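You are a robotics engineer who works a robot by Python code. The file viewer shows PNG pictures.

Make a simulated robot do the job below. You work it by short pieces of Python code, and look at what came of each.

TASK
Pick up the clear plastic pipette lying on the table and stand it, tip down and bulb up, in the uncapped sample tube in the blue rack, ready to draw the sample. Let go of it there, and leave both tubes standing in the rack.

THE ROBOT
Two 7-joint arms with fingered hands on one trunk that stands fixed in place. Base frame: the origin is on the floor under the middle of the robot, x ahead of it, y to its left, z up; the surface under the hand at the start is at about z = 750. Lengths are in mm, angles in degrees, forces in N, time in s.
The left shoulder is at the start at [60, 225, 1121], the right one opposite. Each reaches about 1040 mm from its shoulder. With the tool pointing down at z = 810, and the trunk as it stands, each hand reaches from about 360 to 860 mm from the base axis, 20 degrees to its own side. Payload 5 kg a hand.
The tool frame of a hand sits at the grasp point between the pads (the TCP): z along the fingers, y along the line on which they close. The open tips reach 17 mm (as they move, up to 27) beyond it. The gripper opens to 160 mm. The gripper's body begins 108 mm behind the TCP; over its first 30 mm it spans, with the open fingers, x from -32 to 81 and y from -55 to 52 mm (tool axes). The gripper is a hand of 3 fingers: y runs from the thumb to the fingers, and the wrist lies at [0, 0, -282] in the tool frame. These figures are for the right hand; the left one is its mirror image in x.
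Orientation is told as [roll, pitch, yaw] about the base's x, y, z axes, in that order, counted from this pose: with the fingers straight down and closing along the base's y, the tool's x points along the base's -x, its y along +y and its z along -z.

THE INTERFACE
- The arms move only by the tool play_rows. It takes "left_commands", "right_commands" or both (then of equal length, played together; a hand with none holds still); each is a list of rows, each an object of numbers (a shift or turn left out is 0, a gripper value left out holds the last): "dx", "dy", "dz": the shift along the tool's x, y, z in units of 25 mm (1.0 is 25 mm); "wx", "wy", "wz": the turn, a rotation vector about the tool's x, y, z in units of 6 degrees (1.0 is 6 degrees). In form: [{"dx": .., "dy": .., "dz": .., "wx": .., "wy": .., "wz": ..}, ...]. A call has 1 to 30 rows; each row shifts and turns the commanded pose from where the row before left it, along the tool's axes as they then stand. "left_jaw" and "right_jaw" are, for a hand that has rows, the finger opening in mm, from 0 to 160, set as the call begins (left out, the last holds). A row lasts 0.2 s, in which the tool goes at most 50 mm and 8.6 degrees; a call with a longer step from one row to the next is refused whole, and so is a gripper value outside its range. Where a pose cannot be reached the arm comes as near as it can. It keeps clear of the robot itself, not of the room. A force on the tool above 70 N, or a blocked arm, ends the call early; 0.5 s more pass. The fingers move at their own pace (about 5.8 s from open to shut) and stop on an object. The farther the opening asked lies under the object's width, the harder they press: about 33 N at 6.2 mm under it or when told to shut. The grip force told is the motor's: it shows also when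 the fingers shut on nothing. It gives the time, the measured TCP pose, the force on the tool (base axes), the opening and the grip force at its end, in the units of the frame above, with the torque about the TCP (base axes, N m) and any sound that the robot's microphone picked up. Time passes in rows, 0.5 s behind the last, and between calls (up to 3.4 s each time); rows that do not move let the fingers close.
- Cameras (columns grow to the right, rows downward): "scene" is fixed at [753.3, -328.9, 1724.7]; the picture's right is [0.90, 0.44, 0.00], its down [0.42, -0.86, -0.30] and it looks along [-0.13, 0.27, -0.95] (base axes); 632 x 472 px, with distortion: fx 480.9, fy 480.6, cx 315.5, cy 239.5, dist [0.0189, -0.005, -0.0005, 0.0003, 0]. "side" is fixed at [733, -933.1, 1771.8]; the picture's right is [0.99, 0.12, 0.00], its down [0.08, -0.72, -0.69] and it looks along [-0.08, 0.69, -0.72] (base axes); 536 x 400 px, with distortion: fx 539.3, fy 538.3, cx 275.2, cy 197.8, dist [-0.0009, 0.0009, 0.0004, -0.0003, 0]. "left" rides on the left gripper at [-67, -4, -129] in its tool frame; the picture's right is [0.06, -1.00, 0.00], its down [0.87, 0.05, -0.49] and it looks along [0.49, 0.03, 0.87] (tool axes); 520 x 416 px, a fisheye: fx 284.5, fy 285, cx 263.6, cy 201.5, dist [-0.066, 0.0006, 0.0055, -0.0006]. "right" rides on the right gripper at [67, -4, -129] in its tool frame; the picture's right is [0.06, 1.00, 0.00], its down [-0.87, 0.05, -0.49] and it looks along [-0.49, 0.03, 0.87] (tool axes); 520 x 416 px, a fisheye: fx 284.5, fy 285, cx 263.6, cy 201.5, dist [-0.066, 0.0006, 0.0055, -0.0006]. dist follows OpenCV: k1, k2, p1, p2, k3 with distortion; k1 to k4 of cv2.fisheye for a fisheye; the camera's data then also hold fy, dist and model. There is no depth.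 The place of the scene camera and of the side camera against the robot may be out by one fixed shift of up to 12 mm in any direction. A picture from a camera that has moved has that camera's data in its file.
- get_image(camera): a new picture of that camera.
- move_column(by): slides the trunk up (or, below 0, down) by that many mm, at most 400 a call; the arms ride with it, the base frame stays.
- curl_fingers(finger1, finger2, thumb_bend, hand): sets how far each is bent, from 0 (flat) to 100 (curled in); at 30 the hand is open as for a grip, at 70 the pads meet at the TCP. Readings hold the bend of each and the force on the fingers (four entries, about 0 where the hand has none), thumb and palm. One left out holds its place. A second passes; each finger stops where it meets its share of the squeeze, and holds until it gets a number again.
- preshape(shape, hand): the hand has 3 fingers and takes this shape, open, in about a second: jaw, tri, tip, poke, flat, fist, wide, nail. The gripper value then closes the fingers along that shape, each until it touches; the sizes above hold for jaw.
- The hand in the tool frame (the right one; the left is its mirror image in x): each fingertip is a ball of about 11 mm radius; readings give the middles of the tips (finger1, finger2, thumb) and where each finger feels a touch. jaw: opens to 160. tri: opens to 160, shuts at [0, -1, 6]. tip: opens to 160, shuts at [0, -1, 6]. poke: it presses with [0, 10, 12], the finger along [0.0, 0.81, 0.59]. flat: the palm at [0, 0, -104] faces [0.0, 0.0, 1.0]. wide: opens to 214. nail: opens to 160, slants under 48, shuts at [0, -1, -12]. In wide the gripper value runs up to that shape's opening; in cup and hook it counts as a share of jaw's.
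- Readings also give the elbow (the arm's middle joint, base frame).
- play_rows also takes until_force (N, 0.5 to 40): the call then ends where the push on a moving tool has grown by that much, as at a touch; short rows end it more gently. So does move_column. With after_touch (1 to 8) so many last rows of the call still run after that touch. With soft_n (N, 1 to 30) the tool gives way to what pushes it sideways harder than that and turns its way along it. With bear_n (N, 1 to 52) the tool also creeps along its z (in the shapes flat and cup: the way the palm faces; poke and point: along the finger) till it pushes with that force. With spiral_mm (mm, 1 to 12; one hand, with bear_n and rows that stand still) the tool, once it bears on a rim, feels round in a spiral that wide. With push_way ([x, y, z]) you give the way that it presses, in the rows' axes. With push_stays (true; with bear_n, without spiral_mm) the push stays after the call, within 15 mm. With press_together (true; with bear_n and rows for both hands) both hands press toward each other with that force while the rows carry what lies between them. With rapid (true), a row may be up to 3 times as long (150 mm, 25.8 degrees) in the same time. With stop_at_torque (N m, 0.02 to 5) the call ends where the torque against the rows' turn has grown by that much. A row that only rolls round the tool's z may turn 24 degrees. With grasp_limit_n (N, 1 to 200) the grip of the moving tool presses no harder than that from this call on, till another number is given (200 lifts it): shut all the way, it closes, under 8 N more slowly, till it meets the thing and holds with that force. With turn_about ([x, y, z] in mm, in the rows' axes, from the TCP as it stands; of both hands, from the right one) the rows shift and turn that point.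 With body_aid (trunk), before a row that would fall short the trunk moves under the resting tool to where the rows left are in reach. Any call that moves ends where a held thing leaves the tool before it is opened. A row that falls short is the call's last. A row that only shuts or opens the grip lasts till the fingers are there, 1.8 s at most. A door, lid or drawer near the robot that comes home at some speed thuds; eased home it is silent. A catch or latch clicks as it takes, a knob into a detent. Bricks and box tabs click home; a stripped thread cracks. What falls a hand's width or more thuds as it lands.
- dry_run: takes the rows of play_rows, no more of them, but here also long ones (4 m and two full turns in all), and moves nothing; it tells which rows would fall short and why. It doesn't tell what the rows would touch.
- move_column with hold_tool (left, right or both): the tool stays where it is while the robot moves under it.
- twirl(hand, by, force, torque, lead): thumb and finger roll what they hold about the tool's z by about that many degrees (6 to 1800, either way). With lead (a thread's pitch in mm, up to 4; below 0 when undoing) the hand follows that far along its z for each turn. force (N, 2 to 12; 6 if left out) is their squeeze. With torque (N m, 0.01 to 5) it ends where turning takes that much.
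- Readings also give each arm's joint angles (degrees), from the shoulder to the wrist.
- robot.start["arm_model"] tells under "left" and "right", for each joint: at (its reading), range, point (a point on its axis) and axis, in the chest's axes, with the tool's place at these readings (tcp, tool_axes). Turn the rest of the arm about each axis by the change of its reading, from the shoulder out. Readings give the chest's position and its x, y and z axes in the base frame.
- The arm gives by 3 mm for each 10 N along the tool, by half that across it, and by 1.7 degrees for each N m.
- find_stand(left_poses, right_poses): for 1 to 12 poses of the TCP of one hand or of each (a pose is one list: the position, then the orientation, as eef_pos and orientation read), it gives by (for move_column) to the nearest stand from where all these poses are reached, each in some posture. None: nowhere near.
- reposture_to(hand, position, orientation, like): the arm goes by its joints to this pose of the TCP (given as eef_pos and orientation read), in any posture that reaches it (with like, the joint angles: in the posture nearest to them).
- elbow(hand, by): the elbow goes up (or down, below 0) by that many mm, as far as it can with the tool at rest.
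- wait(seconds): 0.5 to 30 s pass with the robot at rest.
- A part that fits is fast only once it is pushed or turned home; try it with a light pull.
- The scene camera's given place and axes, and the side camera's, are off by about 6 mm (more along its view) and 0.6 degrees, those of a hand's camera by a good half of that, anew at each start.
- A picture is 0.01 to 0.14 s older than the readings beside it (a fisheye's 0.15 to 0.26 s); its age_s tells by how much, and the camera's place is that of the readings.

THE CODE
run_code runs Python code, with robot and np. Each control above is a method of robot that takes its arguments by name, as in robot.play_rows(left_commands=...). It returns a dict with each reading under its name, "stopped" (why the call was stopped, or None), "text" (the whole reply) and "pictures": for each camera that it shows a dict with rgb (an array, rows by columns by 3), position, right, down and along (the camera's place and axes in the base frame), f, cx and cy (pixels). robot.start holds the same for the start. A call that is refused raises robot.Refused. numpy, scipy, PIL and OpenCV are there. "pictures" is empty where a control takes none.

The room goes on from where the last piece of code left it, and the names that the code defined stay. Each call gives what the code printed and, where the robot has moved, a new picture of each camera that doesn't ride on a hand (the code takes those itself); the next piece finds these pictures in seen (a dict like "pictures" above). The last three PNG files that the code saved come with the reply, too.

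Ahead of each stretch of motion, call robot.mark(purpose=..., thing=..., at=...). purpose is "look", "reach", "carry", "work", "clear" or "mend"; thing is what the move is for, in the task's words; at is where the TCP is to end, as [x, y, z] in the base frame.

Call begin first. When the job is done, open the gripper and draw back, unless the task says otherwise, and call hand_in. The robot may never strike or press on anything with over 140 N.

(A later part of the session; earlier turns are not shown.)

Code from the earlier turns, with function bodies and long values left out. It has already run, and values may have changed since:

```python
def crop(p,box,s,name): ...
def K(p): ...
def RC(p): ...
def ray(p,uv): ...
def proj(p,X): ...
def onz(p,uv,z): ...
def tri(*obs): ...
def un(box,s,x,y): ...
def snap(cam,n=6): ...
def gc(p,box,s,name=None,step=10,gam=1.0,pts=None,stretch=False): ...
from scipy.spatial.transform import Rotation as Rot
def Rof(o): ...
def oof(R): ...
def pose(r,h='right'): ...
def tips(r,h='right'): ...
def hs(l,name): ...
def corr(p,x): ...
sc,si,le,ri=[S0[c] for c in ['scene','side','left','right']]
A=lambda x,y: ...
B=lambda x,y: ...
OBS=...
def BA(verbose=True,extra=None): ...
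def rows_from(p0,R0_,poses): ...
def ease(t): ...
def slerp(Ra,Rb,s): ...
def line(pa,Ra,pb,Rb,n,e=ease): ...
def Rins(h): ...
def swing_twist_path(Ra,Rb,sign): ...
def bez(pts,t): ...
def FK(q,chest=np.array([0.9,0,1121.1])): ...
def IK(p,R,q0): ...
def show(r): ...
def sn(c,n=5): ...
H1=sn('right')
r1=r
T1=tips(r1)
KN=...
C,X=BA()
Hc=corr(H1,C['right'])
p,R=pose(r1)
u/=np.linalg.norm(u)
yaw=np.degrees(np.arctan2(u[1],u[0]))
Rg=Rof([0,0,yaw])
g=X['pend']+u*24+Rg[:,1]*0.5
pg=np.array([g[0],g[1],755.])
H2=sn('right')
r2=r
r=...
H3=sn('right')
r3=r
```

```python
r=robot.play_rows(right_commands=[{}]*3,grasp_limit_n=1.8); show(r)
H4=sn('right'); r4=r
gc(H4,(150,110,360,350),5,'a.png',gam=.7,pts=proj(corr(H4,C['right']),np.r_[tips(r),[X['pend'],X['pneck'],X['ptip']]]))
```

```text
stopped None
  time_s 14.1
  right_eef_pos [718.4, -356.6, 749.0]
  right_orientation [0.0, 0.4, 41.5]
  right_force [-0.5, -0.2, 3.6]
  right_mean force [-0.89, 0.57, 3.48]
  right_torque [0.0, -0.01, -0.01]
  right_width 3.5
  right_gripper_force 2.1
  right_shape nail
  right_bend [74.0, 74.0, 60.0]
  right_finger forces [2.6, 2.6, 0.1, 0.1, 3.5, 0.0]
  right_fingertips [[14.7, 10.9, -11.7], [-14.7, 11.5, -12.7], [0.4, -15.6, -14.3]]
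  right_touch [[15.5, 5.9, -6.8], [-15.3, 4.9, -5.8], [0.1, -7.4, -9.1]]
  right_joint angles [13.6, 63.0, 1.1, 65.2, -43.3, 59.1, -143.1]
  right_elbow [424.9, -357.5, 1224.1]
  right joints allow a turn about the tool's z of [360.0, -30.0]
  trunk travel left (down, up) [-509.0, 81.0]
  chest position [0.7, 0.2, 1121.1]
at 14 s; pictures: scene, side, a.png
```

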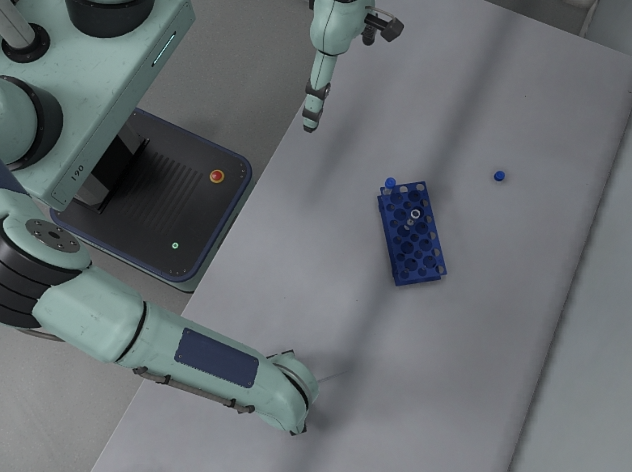

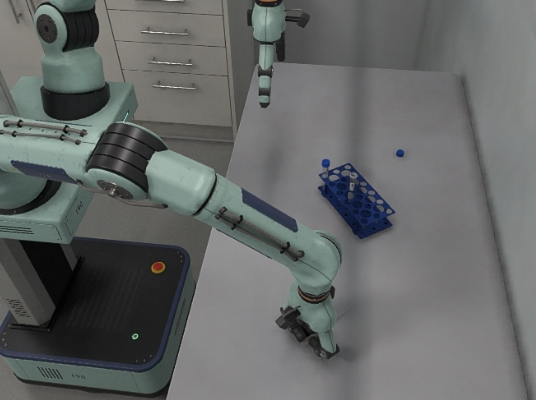

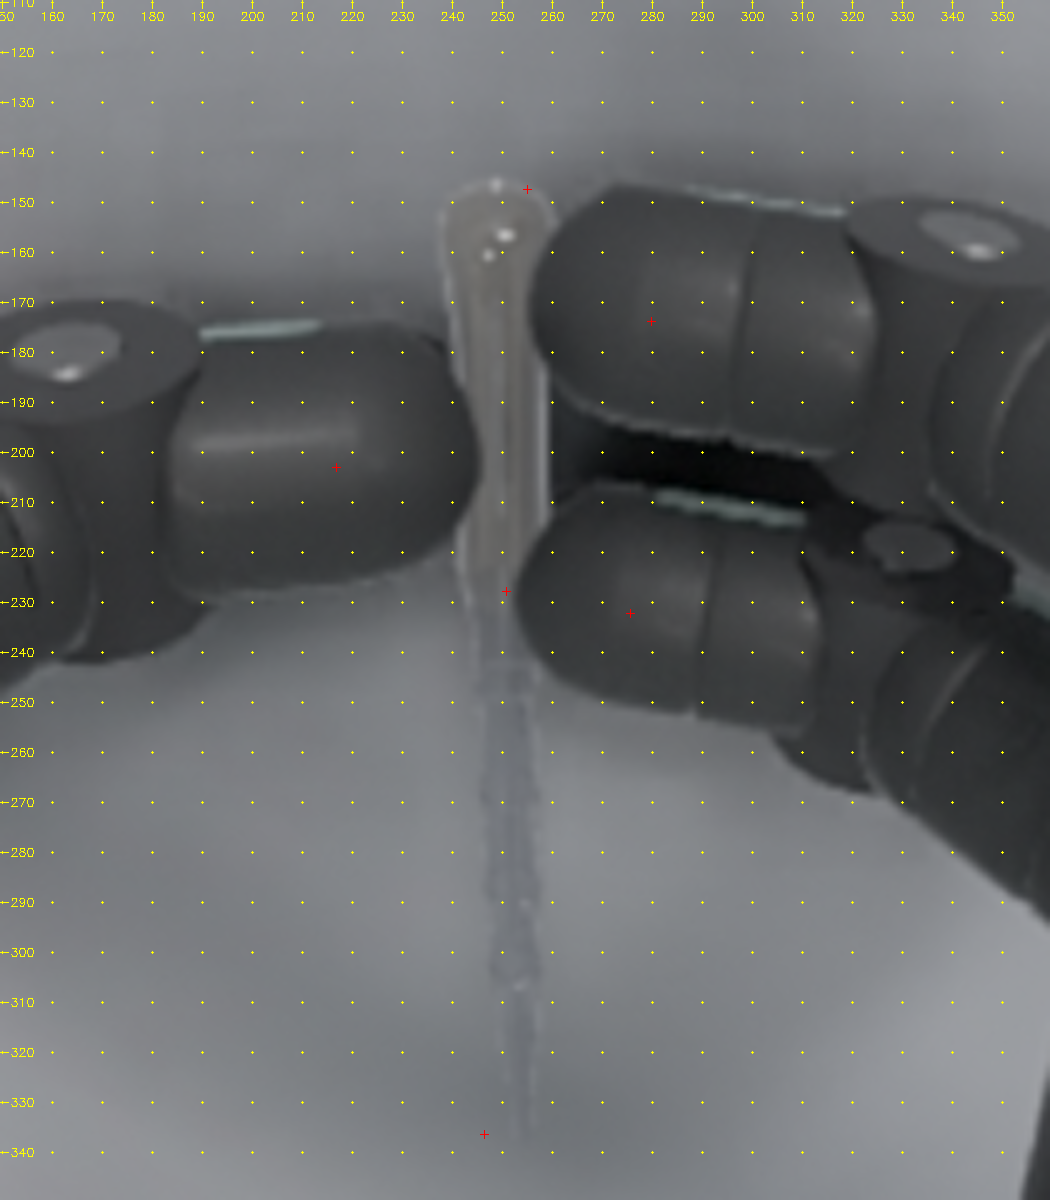

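```python
p,R=pose(r4)
robot.mark(purpose='carry',thing='clear plastic pipette',at=[p[0],p[1],p[2]+36])
r=robot.play_rows(right_commands=[{'dz':-4/25}]+[{'dz':-8/25}]*4); show(r)
H5=sn('right'); r5=r; s5=sn('side'); c5=sn('scene')
gc(H5,(150,110,360,350),5,'a.png',gam=.7)
hs([gc(s5,(285,280,375,365),8,gam=.7),gc(c5,(305,360,365,400),10,stretch=True)],'c.png')
```

```text
stopped None
  time_s 15.6
  right_eef_pos [717.7, -356.4, 781.7]
  right_orientation [0.0, 0.4, 41.5]
  right_force [-0.1, -0.5, -0.1]
  right_torque [-0.02, -0.02, 0.02]
  right_width 3.4
  right_gripper_force 1.6
  right_shape nail
  right_bend [74.0, 74.0, 59.0]
  right_finger forces [1.1, 1.1, 0.0, 0.1, 2.1, 0.0]
  right_fingertips [[14.7, 10.9, -11.7], [-14.7, 11.5, -12.7], [-0.1, -15.9, -13.0]]
  right_touch [[14.8, 1.9, -11.5], [-14.0, 1.8, -9.5], [0.8, -6.3, -9.9]]
  right_joint angles [12.8, 59.7, 1.2, 66.6, -43.5, 61.6, -144.0]
  right_elbow [417.1, -358.3, 1251.1]
  right joints allow a turn about the tool's z of [360.0, -30.0]
  trunk travel left (down, up) [-509.0, 81.0]
  chest position [1.0, 0.0, 1121.1]
at 16 s; pictures: scene, side, a.png, c.png
```

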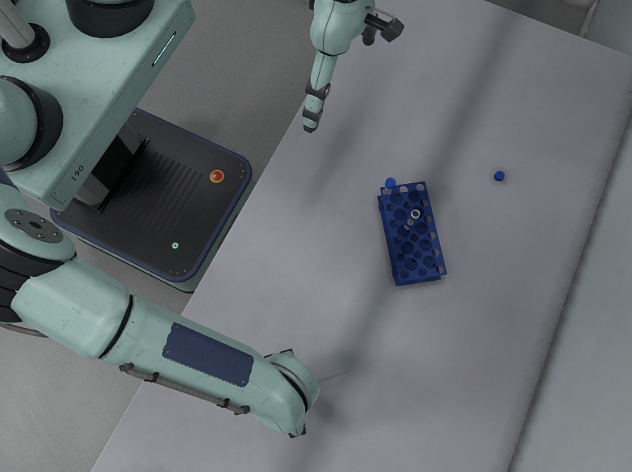

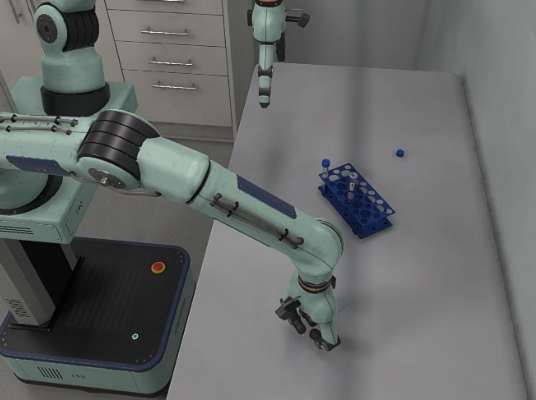

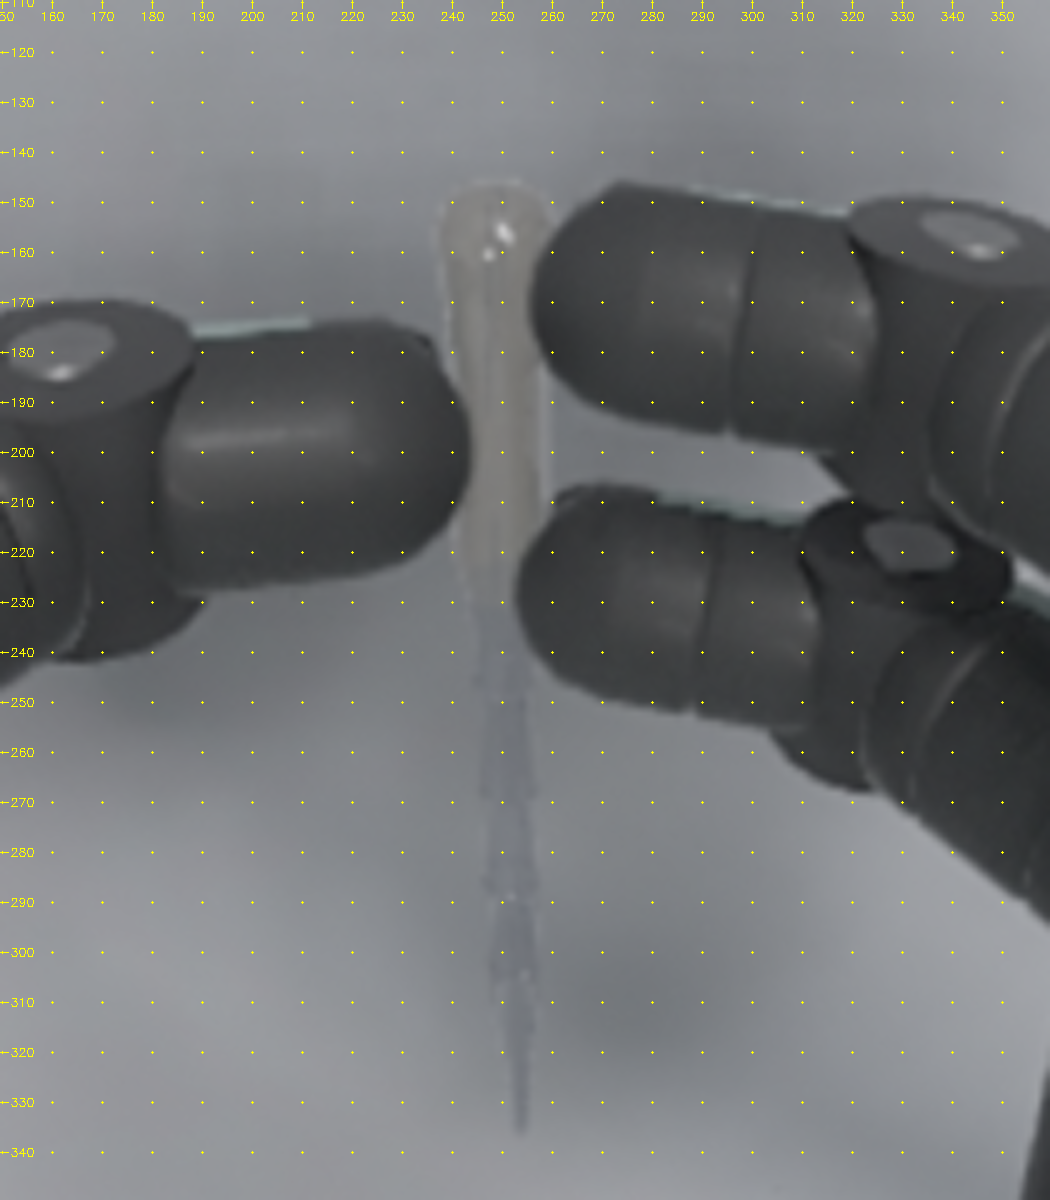

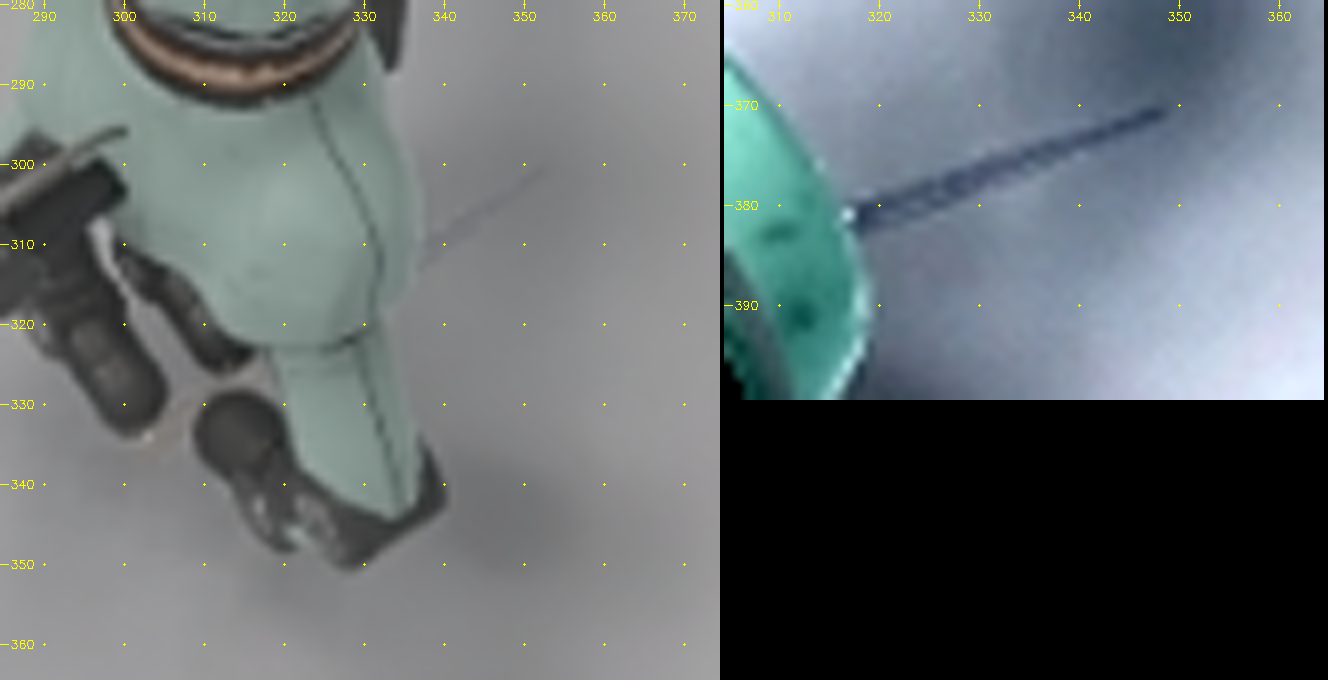

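```python
p,R=pose(r5); cc=lambda q:corr(q,C[q['cam']])
tp,e=tri((cc(H5),(253.7,336.6)),(cc(s5),(353,300.6)),(cc(c5),(348.8,370.6))); print(R.T@(tp-p),e)
def tray(H,r,uv):
    p,R=pose(r);o,d=ray(cc(H),uv); return R.T@(o-p),R.T@d
def atz(H,r,uv,z):
    o,d=tray(H,r,uv); return o+d*(z-o[2])/d[2]
for z in [-4,-2,0]: print(atz(H5,r5,(253.7,336.6),z))
print(atz(H5,r5,(249,146.5),-7.5), np.linalg.norm(X['ptip']-X['pend']))
for H_,r_ in [(H1,r1),(H2,r2),(H3,r3),(H4,r4),(H5,r5)]:
    p_,R_=pose(r_); print(R_.T@(H_['position']-p_),(R_.T@H_['along']*100),R_.T@(X['ptip']-p_),R_.T@(X['pend']-p_))
tipT=atz(H5,r5,(253.7,336.6),-2); endT=atz(H5,r5,(249,146.5),-7.5)
def Rupright(h,tipT,endT):
    a=endT-tipT; a/=np.linalg.norm(a); ax=np.cross(a,[1,0,0]); 
    return Rins(h)@Rot.from_rotvec(ax/np.linalg.norm(ax)*np.arcsin(np.linalg.norm(ax))).as_matrix()
h=60; Ri=Rupright(h,tipT,endT); print(Ri,Ri@(endT-tipT))
pi=X['tube']+[0,0,25]-Ri@tipT
f,tw=swing_twist_path(R,Ri,1)
def trap(t,a=.2):
    v=1/(1-a)
    return v*t*t/(2*a) if t<a else (1-v*(1-t)**2/(2*a) if t>1-a else v*(t-a/2))
ps=[(bez([p,[715,-350,960],[745,-110,1030],pi],trap(t)),f(trap(t))) for t in np.arange(1,31)/30]
rows=rows_from(p,R,ps)
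print(max(np.linalg.norm([w['wx'],w['wy'],w['wz']])*6 for w in rows),max(np.linalg.norm([w['dx'],w['dy'],w['dz']])*25 for w in rows))
print(np.array([np.r_[a,a+b@tipT] for a,b in ps]).round())
print(robot.dry_run(right_commands=rows)['text'])
print(robot.dry_run(right_commands=rows_from(p,R,ps[1::2]+line(pi,Ri,pi-[0,0,125],Ri,6)))['text'])
```

```text
[-121.51    4.5    -2.2 ] [0.4, 0.4, 0.1]
[-119.19    4.73   -4.  ]
[-122.27    4.82   -2.  ]
[-125.36    4.9     0.  ]
[24.4 -3.3 -7.5] 145.78607785249946
[  66.72   -4.71 -130.97] [-49.01   3.25  87.11] [-123.73    0.45   50.21] [21.94 -0.46 44.35]
[  66.54   -4.44 -128.62] [-49.12   3.29  87.04] [-122.     -1.15    0.59] [23.73 -1.06 -3.22]
[  67.17   -4.27 -129.43] [-49.05   2.93  87.09] [-121.72   -0.38   -2.3 ] [24.01 -0.29 -6.37]
[  67.03   -4.12 -129.44] [-49.     2.87  87.13] [-121.79   -0.31   -2.  ] [23.94 -0.22 -6.07]
[  66.86   -4.67 -129.94] [-48.96   2.89  87.15] [-122.41   -0.92   30.7 ] [23.32 -0.83 26.63]
[[ 0.07  0.86  0.5 ]
 [ 0.   -0.5   0.87]
 [ 1.   -0.06 -0.04]] [ -0.   0. 147.]
7.776313477176769 23.776280097599127
[[ 718. -356.  784.  807. -273.  785.]
 [ 718. -356.  789.  809. -275.  793.]
 [ 718. -355.  798.  813. -279.  805.]
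 [ 718. -353.  810.  818. -284.  821.]
 [ 718. -350.  826.  824. -290.  841.]
 [ 718. -344.  843.  830. -297.  863.]
 [ 719. -335.  862.  835. -304.  885.]
 [ 720. -325.  879.  839. -308.  905.]
 [ 722. -313.  895.  841. -312.  921.]
 [ 723. -299.  910.  843. -313.  934.]
 [ 726. -283.  924.  843. -312.  945.]
 [ 728. -267.  937.  842. -309.  952.]
 [ 731. -249.  948.  840. -303.  956.]
 [ 734. -230.  959.  838. -294.  958.]
 [ 737. -210.  968.  835. -283.  957.]
 [ 741. -189.  977.  831. -268.  954.]
 [ 744. -167.  984.  827. -250.  949.]
 [ 749. -145.  990.  823. -230.  942.]
 [ 753. -123.  995.  819. -206.  935.]
 [ 758. -100.  999.  815. -180.  926.]
 [ 763.  -77. 1002.  811. -151.  917.]
 [ 768.  -53. 1003.  807. -120.  908.]
 [ 773.  -30. 1004.  804.  -87.  900.]
 [ 779.   -8. 1004.  801.  -53.  892.]
 [ 784.   13. 1002.  798.  -20.  885.]
 [ 789.   30. 1000.  796.    6.  880.]
 [ 793.   42.  998.  794.   27.  877.]
 [ 796.   51.  997.  793.   42.  875.]
 [ 797.   57.  996.  793.   51.  874.]
 [ 798.   58.  995.  793.   54.  873.]]
every row is in reach
right fingertips at the last pose, as now bent (base frame): [[801.0, 43.0, 1011.0], [799.0, 43.0, 981.0], [776.0, 56.0, 998.0]]
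every row is in reach
right fingertips at the last pose, as now bent (base frame): [[801.0, 43.0, 886.0], [799.0, 42.0, 856.0], [776.0, 55.0, 873.0]]
at 16 s; pictures: scene, side
```

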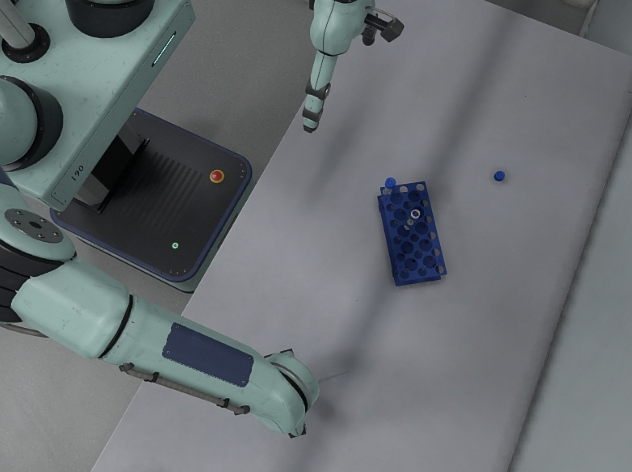

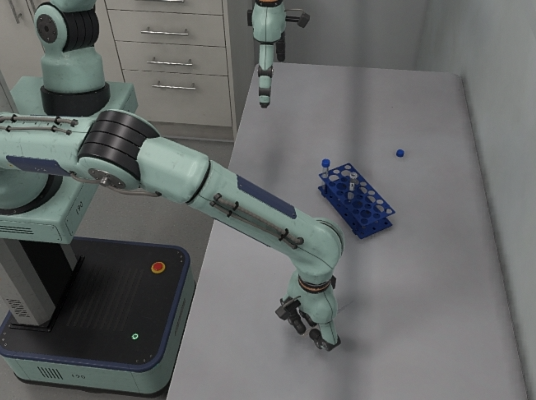

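```python
robot.mark(purpose='carry',thing='clear plastic pipette',at=pi.tolist())
r=robot.play_rows(right_commands=rows); show(r)
H6=sn('right',8); r6=r; s6=sn('side',8); c6=sn('scene',8)
p,R=pose(r); print(p-pi,np.degrees(Rot.from_matrix(Ri.T@R).as_rotvec()))
pts=np.array([p+R@tipT,p+R@endT]+[X[n] for n in ['tube','cap','r1','r2','r3','r4','loose']])
gc(H6,(0,0,520,416),2,'a.png',gam=.7,step=50,pts=proj(cc(H6),pts))
gc(H6,(200,300,310,416),9,'b.png',gam=.7,pts=proj(cc(H6),pts))
hs([gc(s6,(315,125,395,215),8,gam=.7,pts=proj(cc(s6),pts)),gc(c6,(380,160,460,250),8,gam=.7,pts=proj(cc(c6),pts))],'c.png')
```

```text
stopped stopped in row 12 (right hand): the held thing left the tool; the commanded pose is now the measured one
  time_s 18.2
  right_eef_pos [726.3, -281.6, 925.4]
  right_orientation [28.3, -7.9, -15.7]
  right_force [0.1, 0.1, 0.1]
  right_torque [0.0, -0.02, -0.08]
  right_width 0.0
  right_gripper_force 2.2
  right_shape nail
  right_bend [75.0, 75.0, 83.0]
  right_finger forces [0.0, 0.0, 0.0, 0.1, 0.1, 0.0]
  right_fingertips [[14.6, 7.8, -11.3], [-15.0, 7.3, -10.6], [0.3, -11.0, -12.8]]
  right_joint angles [20.8, 42.9, 11.2, 81.1, -11.9, 51.3, -106.8]
  right_elbow [343.9, -412.5, 1339.7]
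  right joints allow a turn about the tool's z of [360.0, -90.0]
  trunk travel left (down, up) [-509.0, 81.0]
  chest position [0.9, 0.4, 1121.1]
  heard thud, thud, thud
  stopped in row 12 (right hand) the held thing left the tool; the commanded pose is now the measured one
[ -71.39 -339.86  -70.07] [ 52.95 -42.11 -98.5 ]
at 19 s; pictures: scene, side, a.png, b.png, c.png
```

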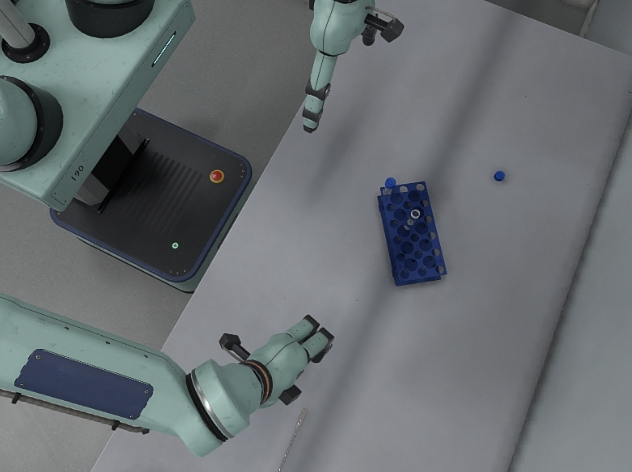

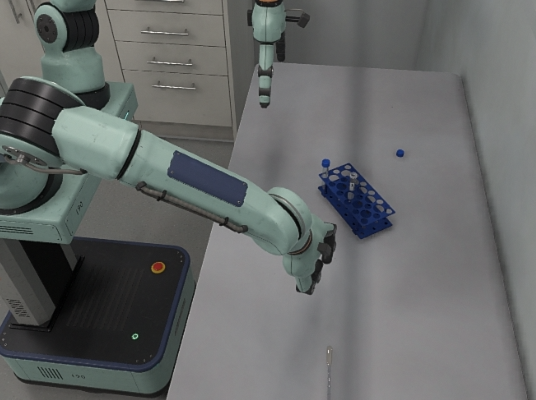

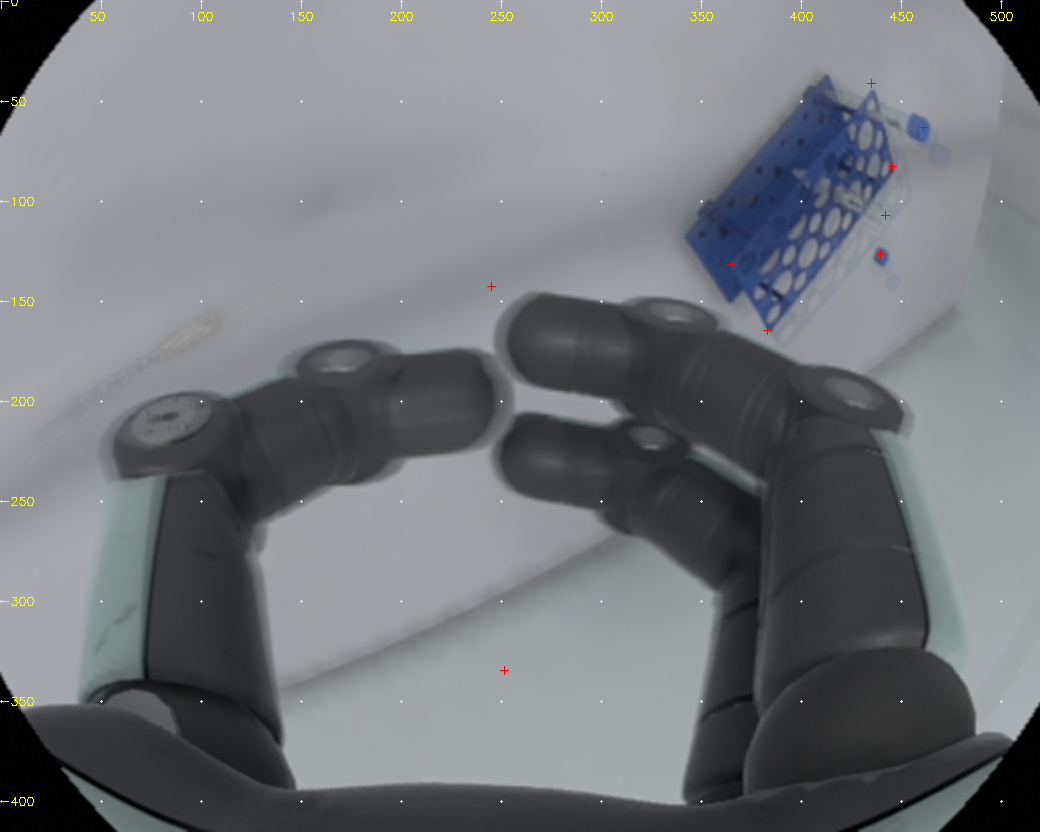

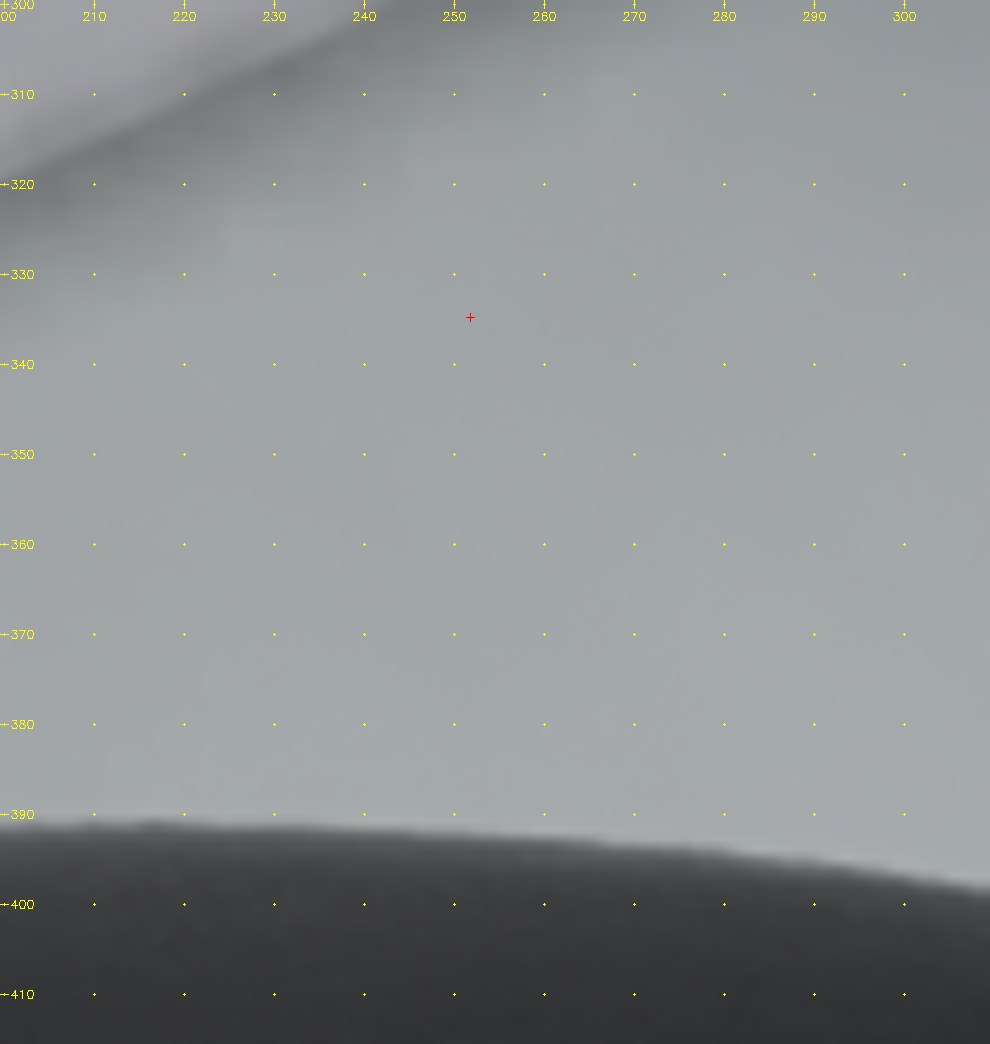

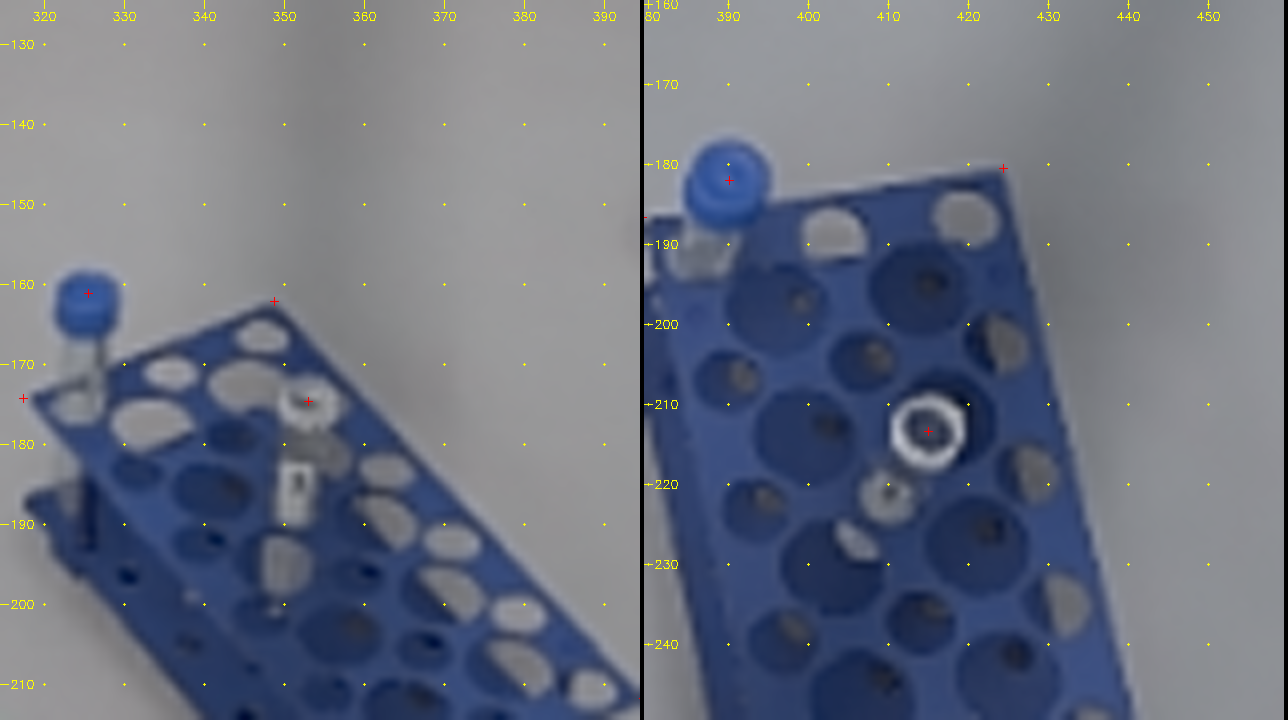

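```python
r=robot.wait(seconds=0.5); show(r)
H7=sn('right',8); r7=r; s7=sn('side',8); c7=sn('scene',8)
gc(H7,(0,140,130,245),9,'a.png',gam=1,stretch=True)
gc(H7,(335,30,475,175),8,'b.png',gam=.8,pts=proj(cc(H7),pts[2:]))
hs([gc(s7,(310,335,350,400),11,stretch=True),gc(c7,(268,400,318,472),11,stretch=True),gc(s6,(310,335,350,400),11,stretch=True)],'c.png')
```

```text
stopped None
  time_s 19.3
  right_eef_pos [726.4, -281.9, 925.3]
  right_orientation [28.3, -7.9, -15.7]
  right_force [0.8, 0.0, -0.3]
  right_mean force [0.17, -0.15, -0.15]
  right_torque [-0.04, -0.01, -0.02]
  right_width 0.0
  right_gripper_force 2.0
  right_shape nail
  right_bend [76.0, 76.0, 85.0]
  right_finger forces [0.0, 0.1, 0.0, 0.0, 0.0, 0.0]
  right_fingertips [[15.1, 6.4, -12.1], [-14.6, 5.9, -12.2], [-0.2, -9.4, -14.3]]
  right_joint angles [20.8, 42.9, 11.2, 81.1, -11.9, 51.4, -106.8]
  right_elbow [343.9, -412.5, 1339.7]
  trunk travel left (down, up) [-509.0, 81.0]
  chest position [0.9, 0.0, 1121.1]
at 19 s; pictures: scene, side, a.png, b.png, c.png
```

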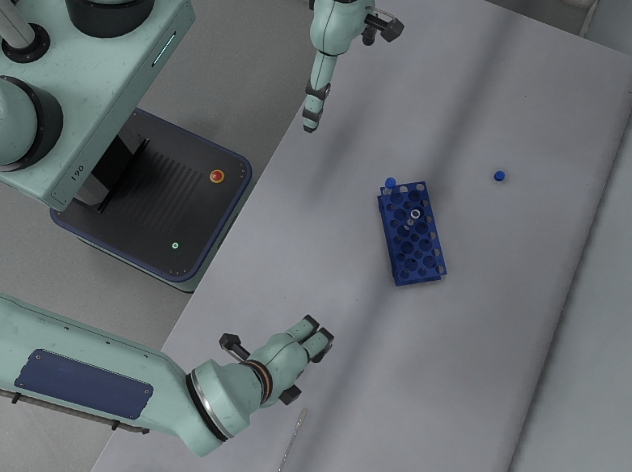

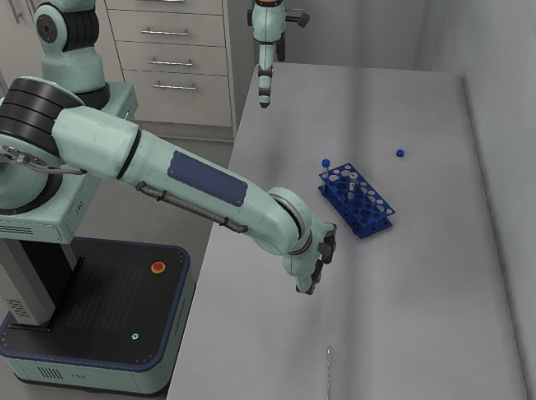

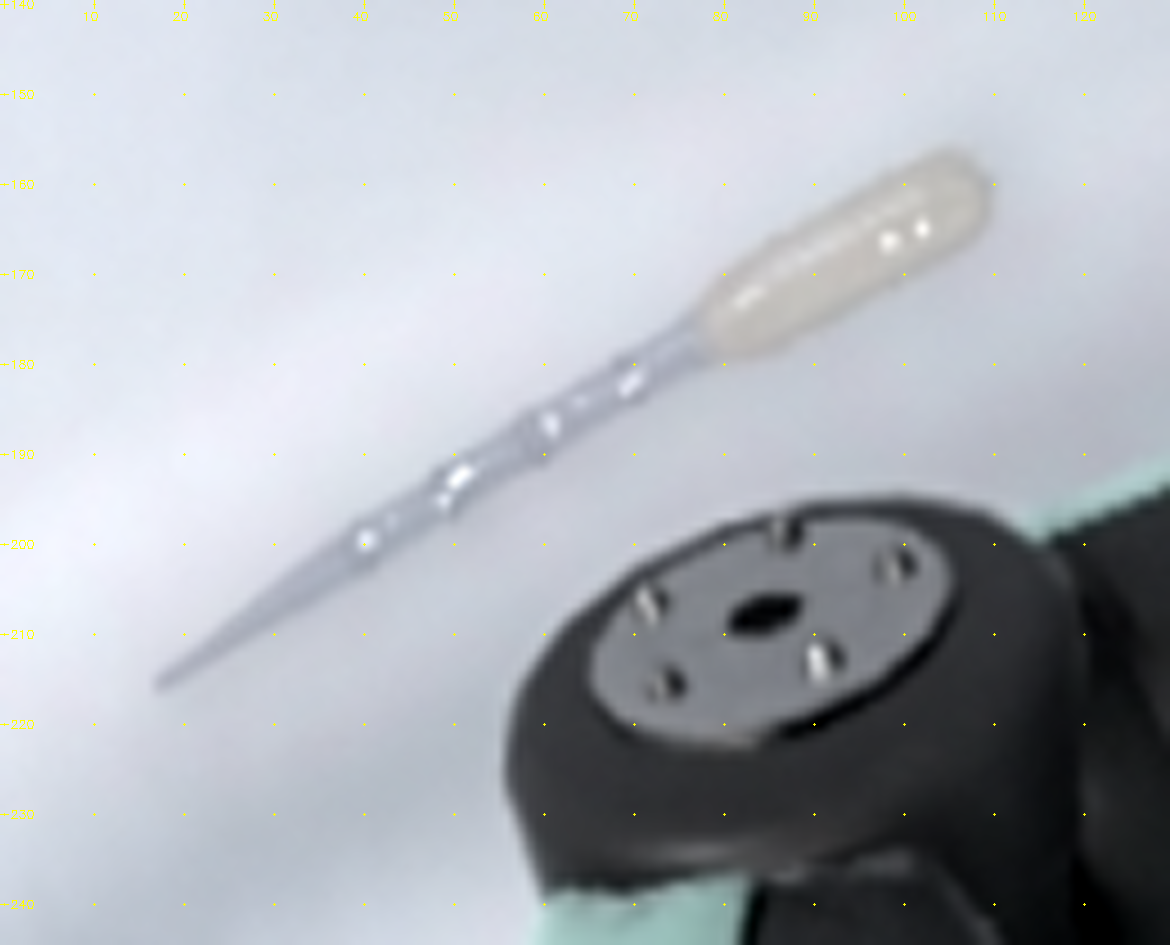

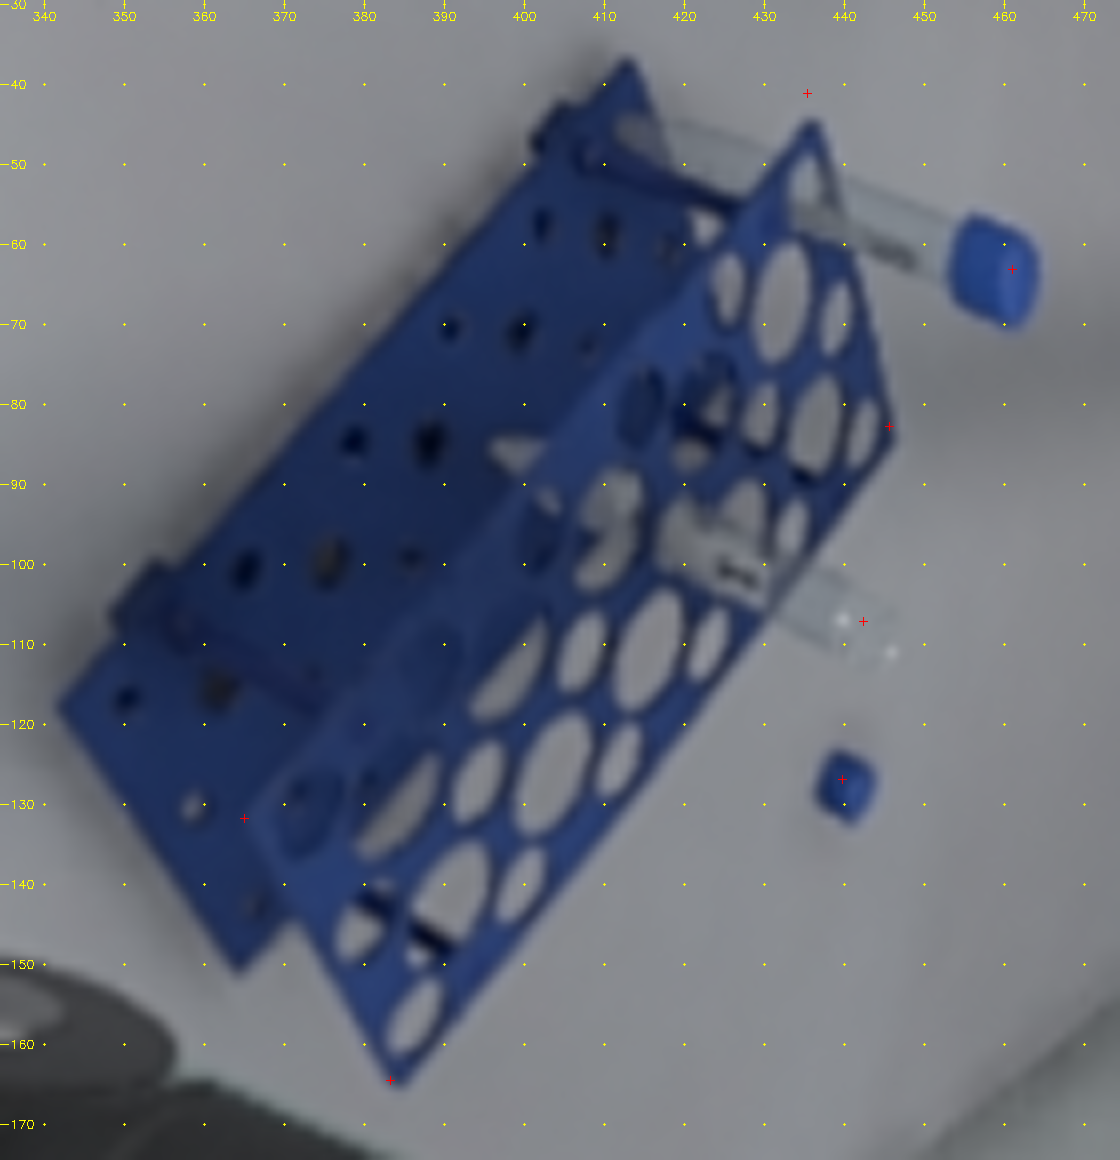

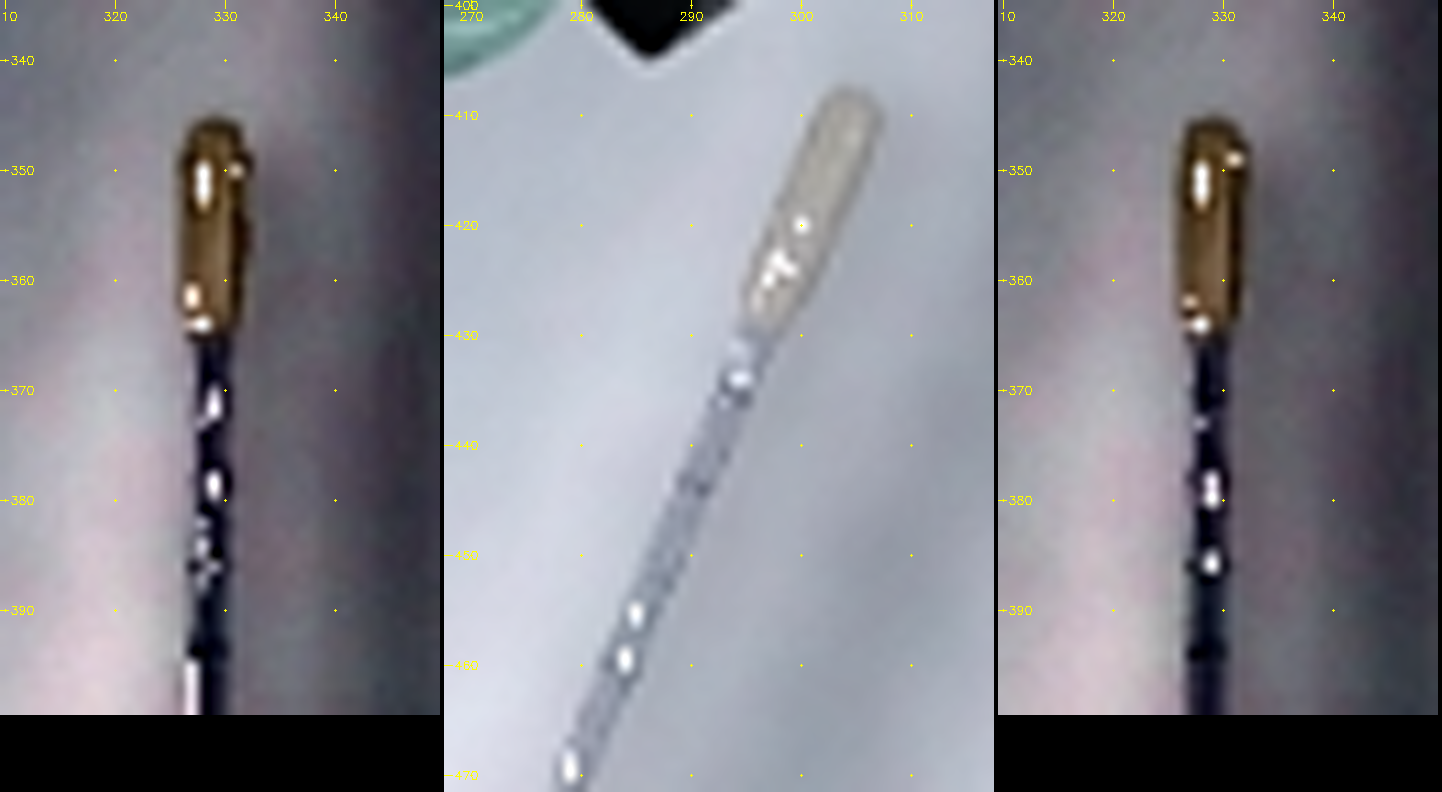

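```python
OBS['r1']=OBS['r1'][:2]+[(H7,(436,43.5),.7)]
OBS['b1']=[(le,(270,23.5),1),(H7,(413,36.3),.7),A(120,256),B(103,343)]
OBS['r2'].append((H7,(446.7,84.7),.7)); OBS['r3'].append((H7,(384.2,165.8),.7)); OBS['b3'].append((H7,(364.3,151.6),.8)); OBS['b4'].append((H7,(341.3,117.8),.8)); OBS['cap'].append((H7,(462,64.3),.7)); OBS['loose'].append((H7,(440.2,127.9),1))
OBS['qend']=[(H7,(108.5,159),1),(s7,(329,345.5),.6),(c7,(305.3,407.5),.6)]
OBS['qneck']=[(H7,(78,176.8),1.5),(s7,(328.8,365.3),1),(c7,(296.2,429.7),1)]
C,X=BA()
qt=onz(cc(H7),(16.8,216),751); print(qt,np.linalg.norm(qt-X['qend']),onz(cc(s7),(328.4,399),753),onz(cc(c7),(279,470),753),onz(cc(H7),(40,200.3),753))
u=qt-X['qend'];u[2]=0;u/=np.linalg.norm(u); yaw=np.degrees(np.arctan2(u[1],u[0])); Rg=Rof([0,0,yaw]); g=X['qend']+u*59; print(g,yaw)
p,R=pose(r7); pup=np.array([g[0],g[1],780.])
ps=[(bez([p,[pup[0]-5,pup[1],880],pup],ease(t)),slerp(R,Rg,ease(t))) for t in np.arange(1,19)/18]
rows=rows_from(p,R,ps)
print(max(np.linalg.norm([w['wx'],w['wy'],w['wz']])*6 for w in rows))
print(robot.dry_run(right_commands=rows_from(p,R,ps+[(pup-[0,0,34],Rg)]))['text'])
hs([gc(H_,(225,135,280,345),5,stretch=True) for H_ in (H2,H3,H4,H5)],'a.png')
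gc(H7,(190,130,320,270),8,'b.png',gam=.5)
```

```text
cost 22.863979481580007 105
[ 0.    0.   -0.01 -0.    0.04  0.32 -0.05 -0.66  0.01 -0.1  -0.26 -0.21
  0.56  0.3  -0.45  0.15  0.3  -0.31 -0.47  0.    0.99 -0.14  0.15 -0.44
 -0.25 -0.05  0.31 -0.56 -0.16  0.27 -0.44 -0.26  0.29  0.15 -0.39 -0.03
  0.14  0.06 -0.25  0.25  0.27  1.03 -0.26 -0.68  0.02  0.08 -0.11 -0.49
 -0.3   0.11 -0.37 -0.21 -0.3  -0.21  0.26  0.14  0.2  -0.03 -0.07  0.27
  0.28  0.52 -0.02  0.46  0.07  0.03  0.44 -0.02 -0.95  0.43 -0.36  0.9
  0.55  0.24 -0.41  0.1   0.02  0.64 -0.13 -0.32 -0.07 -0.07  0.14  0.06
 -0.23 -0.05 -0.04 -0.06 -0.03  0.54  0.25 -0.01  0.9   0.1   0.11  0.15
  0.02  0.5   0.27  0.04  0.14 -0.83 -0.16 -0.53  0.18  0.03 -0.26 -0.3
 -0.15 -0.12  0.1  -0.12  0.08  0.06 -0.84 -0.17  0.39 -0.11  0.46 -0.38
 -0.21  0.   -1.26 -0.29 -0.22  0.55  0.06 -0.3  -0.16  0.   -0.4   0.29
 -0.39 -0.43  0.31 -1.27  0.52  0.2   0.55 -0.66 -0.2   1.24  0.04  0.41
  0.93 -1.4  -0.06  0.34 -0.63  0.24  2.12 -0.72 -0.4  -0.57 -0.91  0.53
 -0.03 -0.61 -1.52 -0.67  0.91  0.16 -1.27 -0.66 -0.63  0.38 -0.71  0.21
 -0.42 -0.56 -0.53 -0.41  0.3   0.75  1.36 -0.07  1.3  -0.46  0.98  0.55]
scene [ -0.21  -4.89 -18.29  -0.4    0.55   0.1 ]
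side [-10.18  -5.25  -7.57   0.23  -0.43   0.13]
left [-1.25 -1.68 -3.16 -0.14  0.1   0.26]
right [ 4.08 -0.21  7.78 -0.16  0.34  0.19]
tube [793.6   52.73 850.2 ] [1.03 2.45 3.62]
cap [722.39  91.12 854.04] [0.89 1.22 1.49]
r1 [706.07  96.24 801.08] [1.01 1.93 2.11]
r2 [785.17 149.62 803.95] [1.12 2.05 2.19]
r3 [901.49 -18.51 803.73] [1.12 1.42 1.73]
r4 [822.99 -74.31 806.46] [1.01 1.9  3.35]
b4 [822.95 -72.98 755.17] [1.05 1.4  2.  ]
b3 [901.93 -18.41 756.43] [1.14 1.57 1.85]
loose [932.01 258.89 756.13] [1.86 3.9  3.66]
pend [ 700.57 -373.24  756.31] [0.63 0.64 2.01]
pneck [ 733.25 -344.47  752.98] [1.02 1.01 2.36]
ptip [ 810.2  -276.57  751.04] [0.98 1.02 1.61]
estop [171.66 133.41 260.69] [3.27 3.47 7.05]
led [ 172.05 -135.79  262.02] [2.93 2.52 6.15]
b1 [706.45  93.47 755.34] [1.02 1.5  1.93]
qend [ 761.25 -370.9   756.59] [0.97 0.88 2.12]
qneck [ 763.84 -413.53  753.83] [1.36 1.25 2.94]
[ 768.81 -517.38  751.  ] 146.78594663745716 [ 765.89 -483.61  753.  ] [ 766.04 -491.3   753.  ] [ 766.88 -471.98  753.  ]
[ 764.29 -429.82  756.59] -87.0460668880909
6.490264817412072
every row is in reach
right fingertips at the last pose, as now bent (base frame): [[769.0, -415.0, 758.0], [771.0, -445.0, 759.0], [755.0, -431.0, 761.0]]
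at 19 s; pictures: scene, side, a.png, b.png
```

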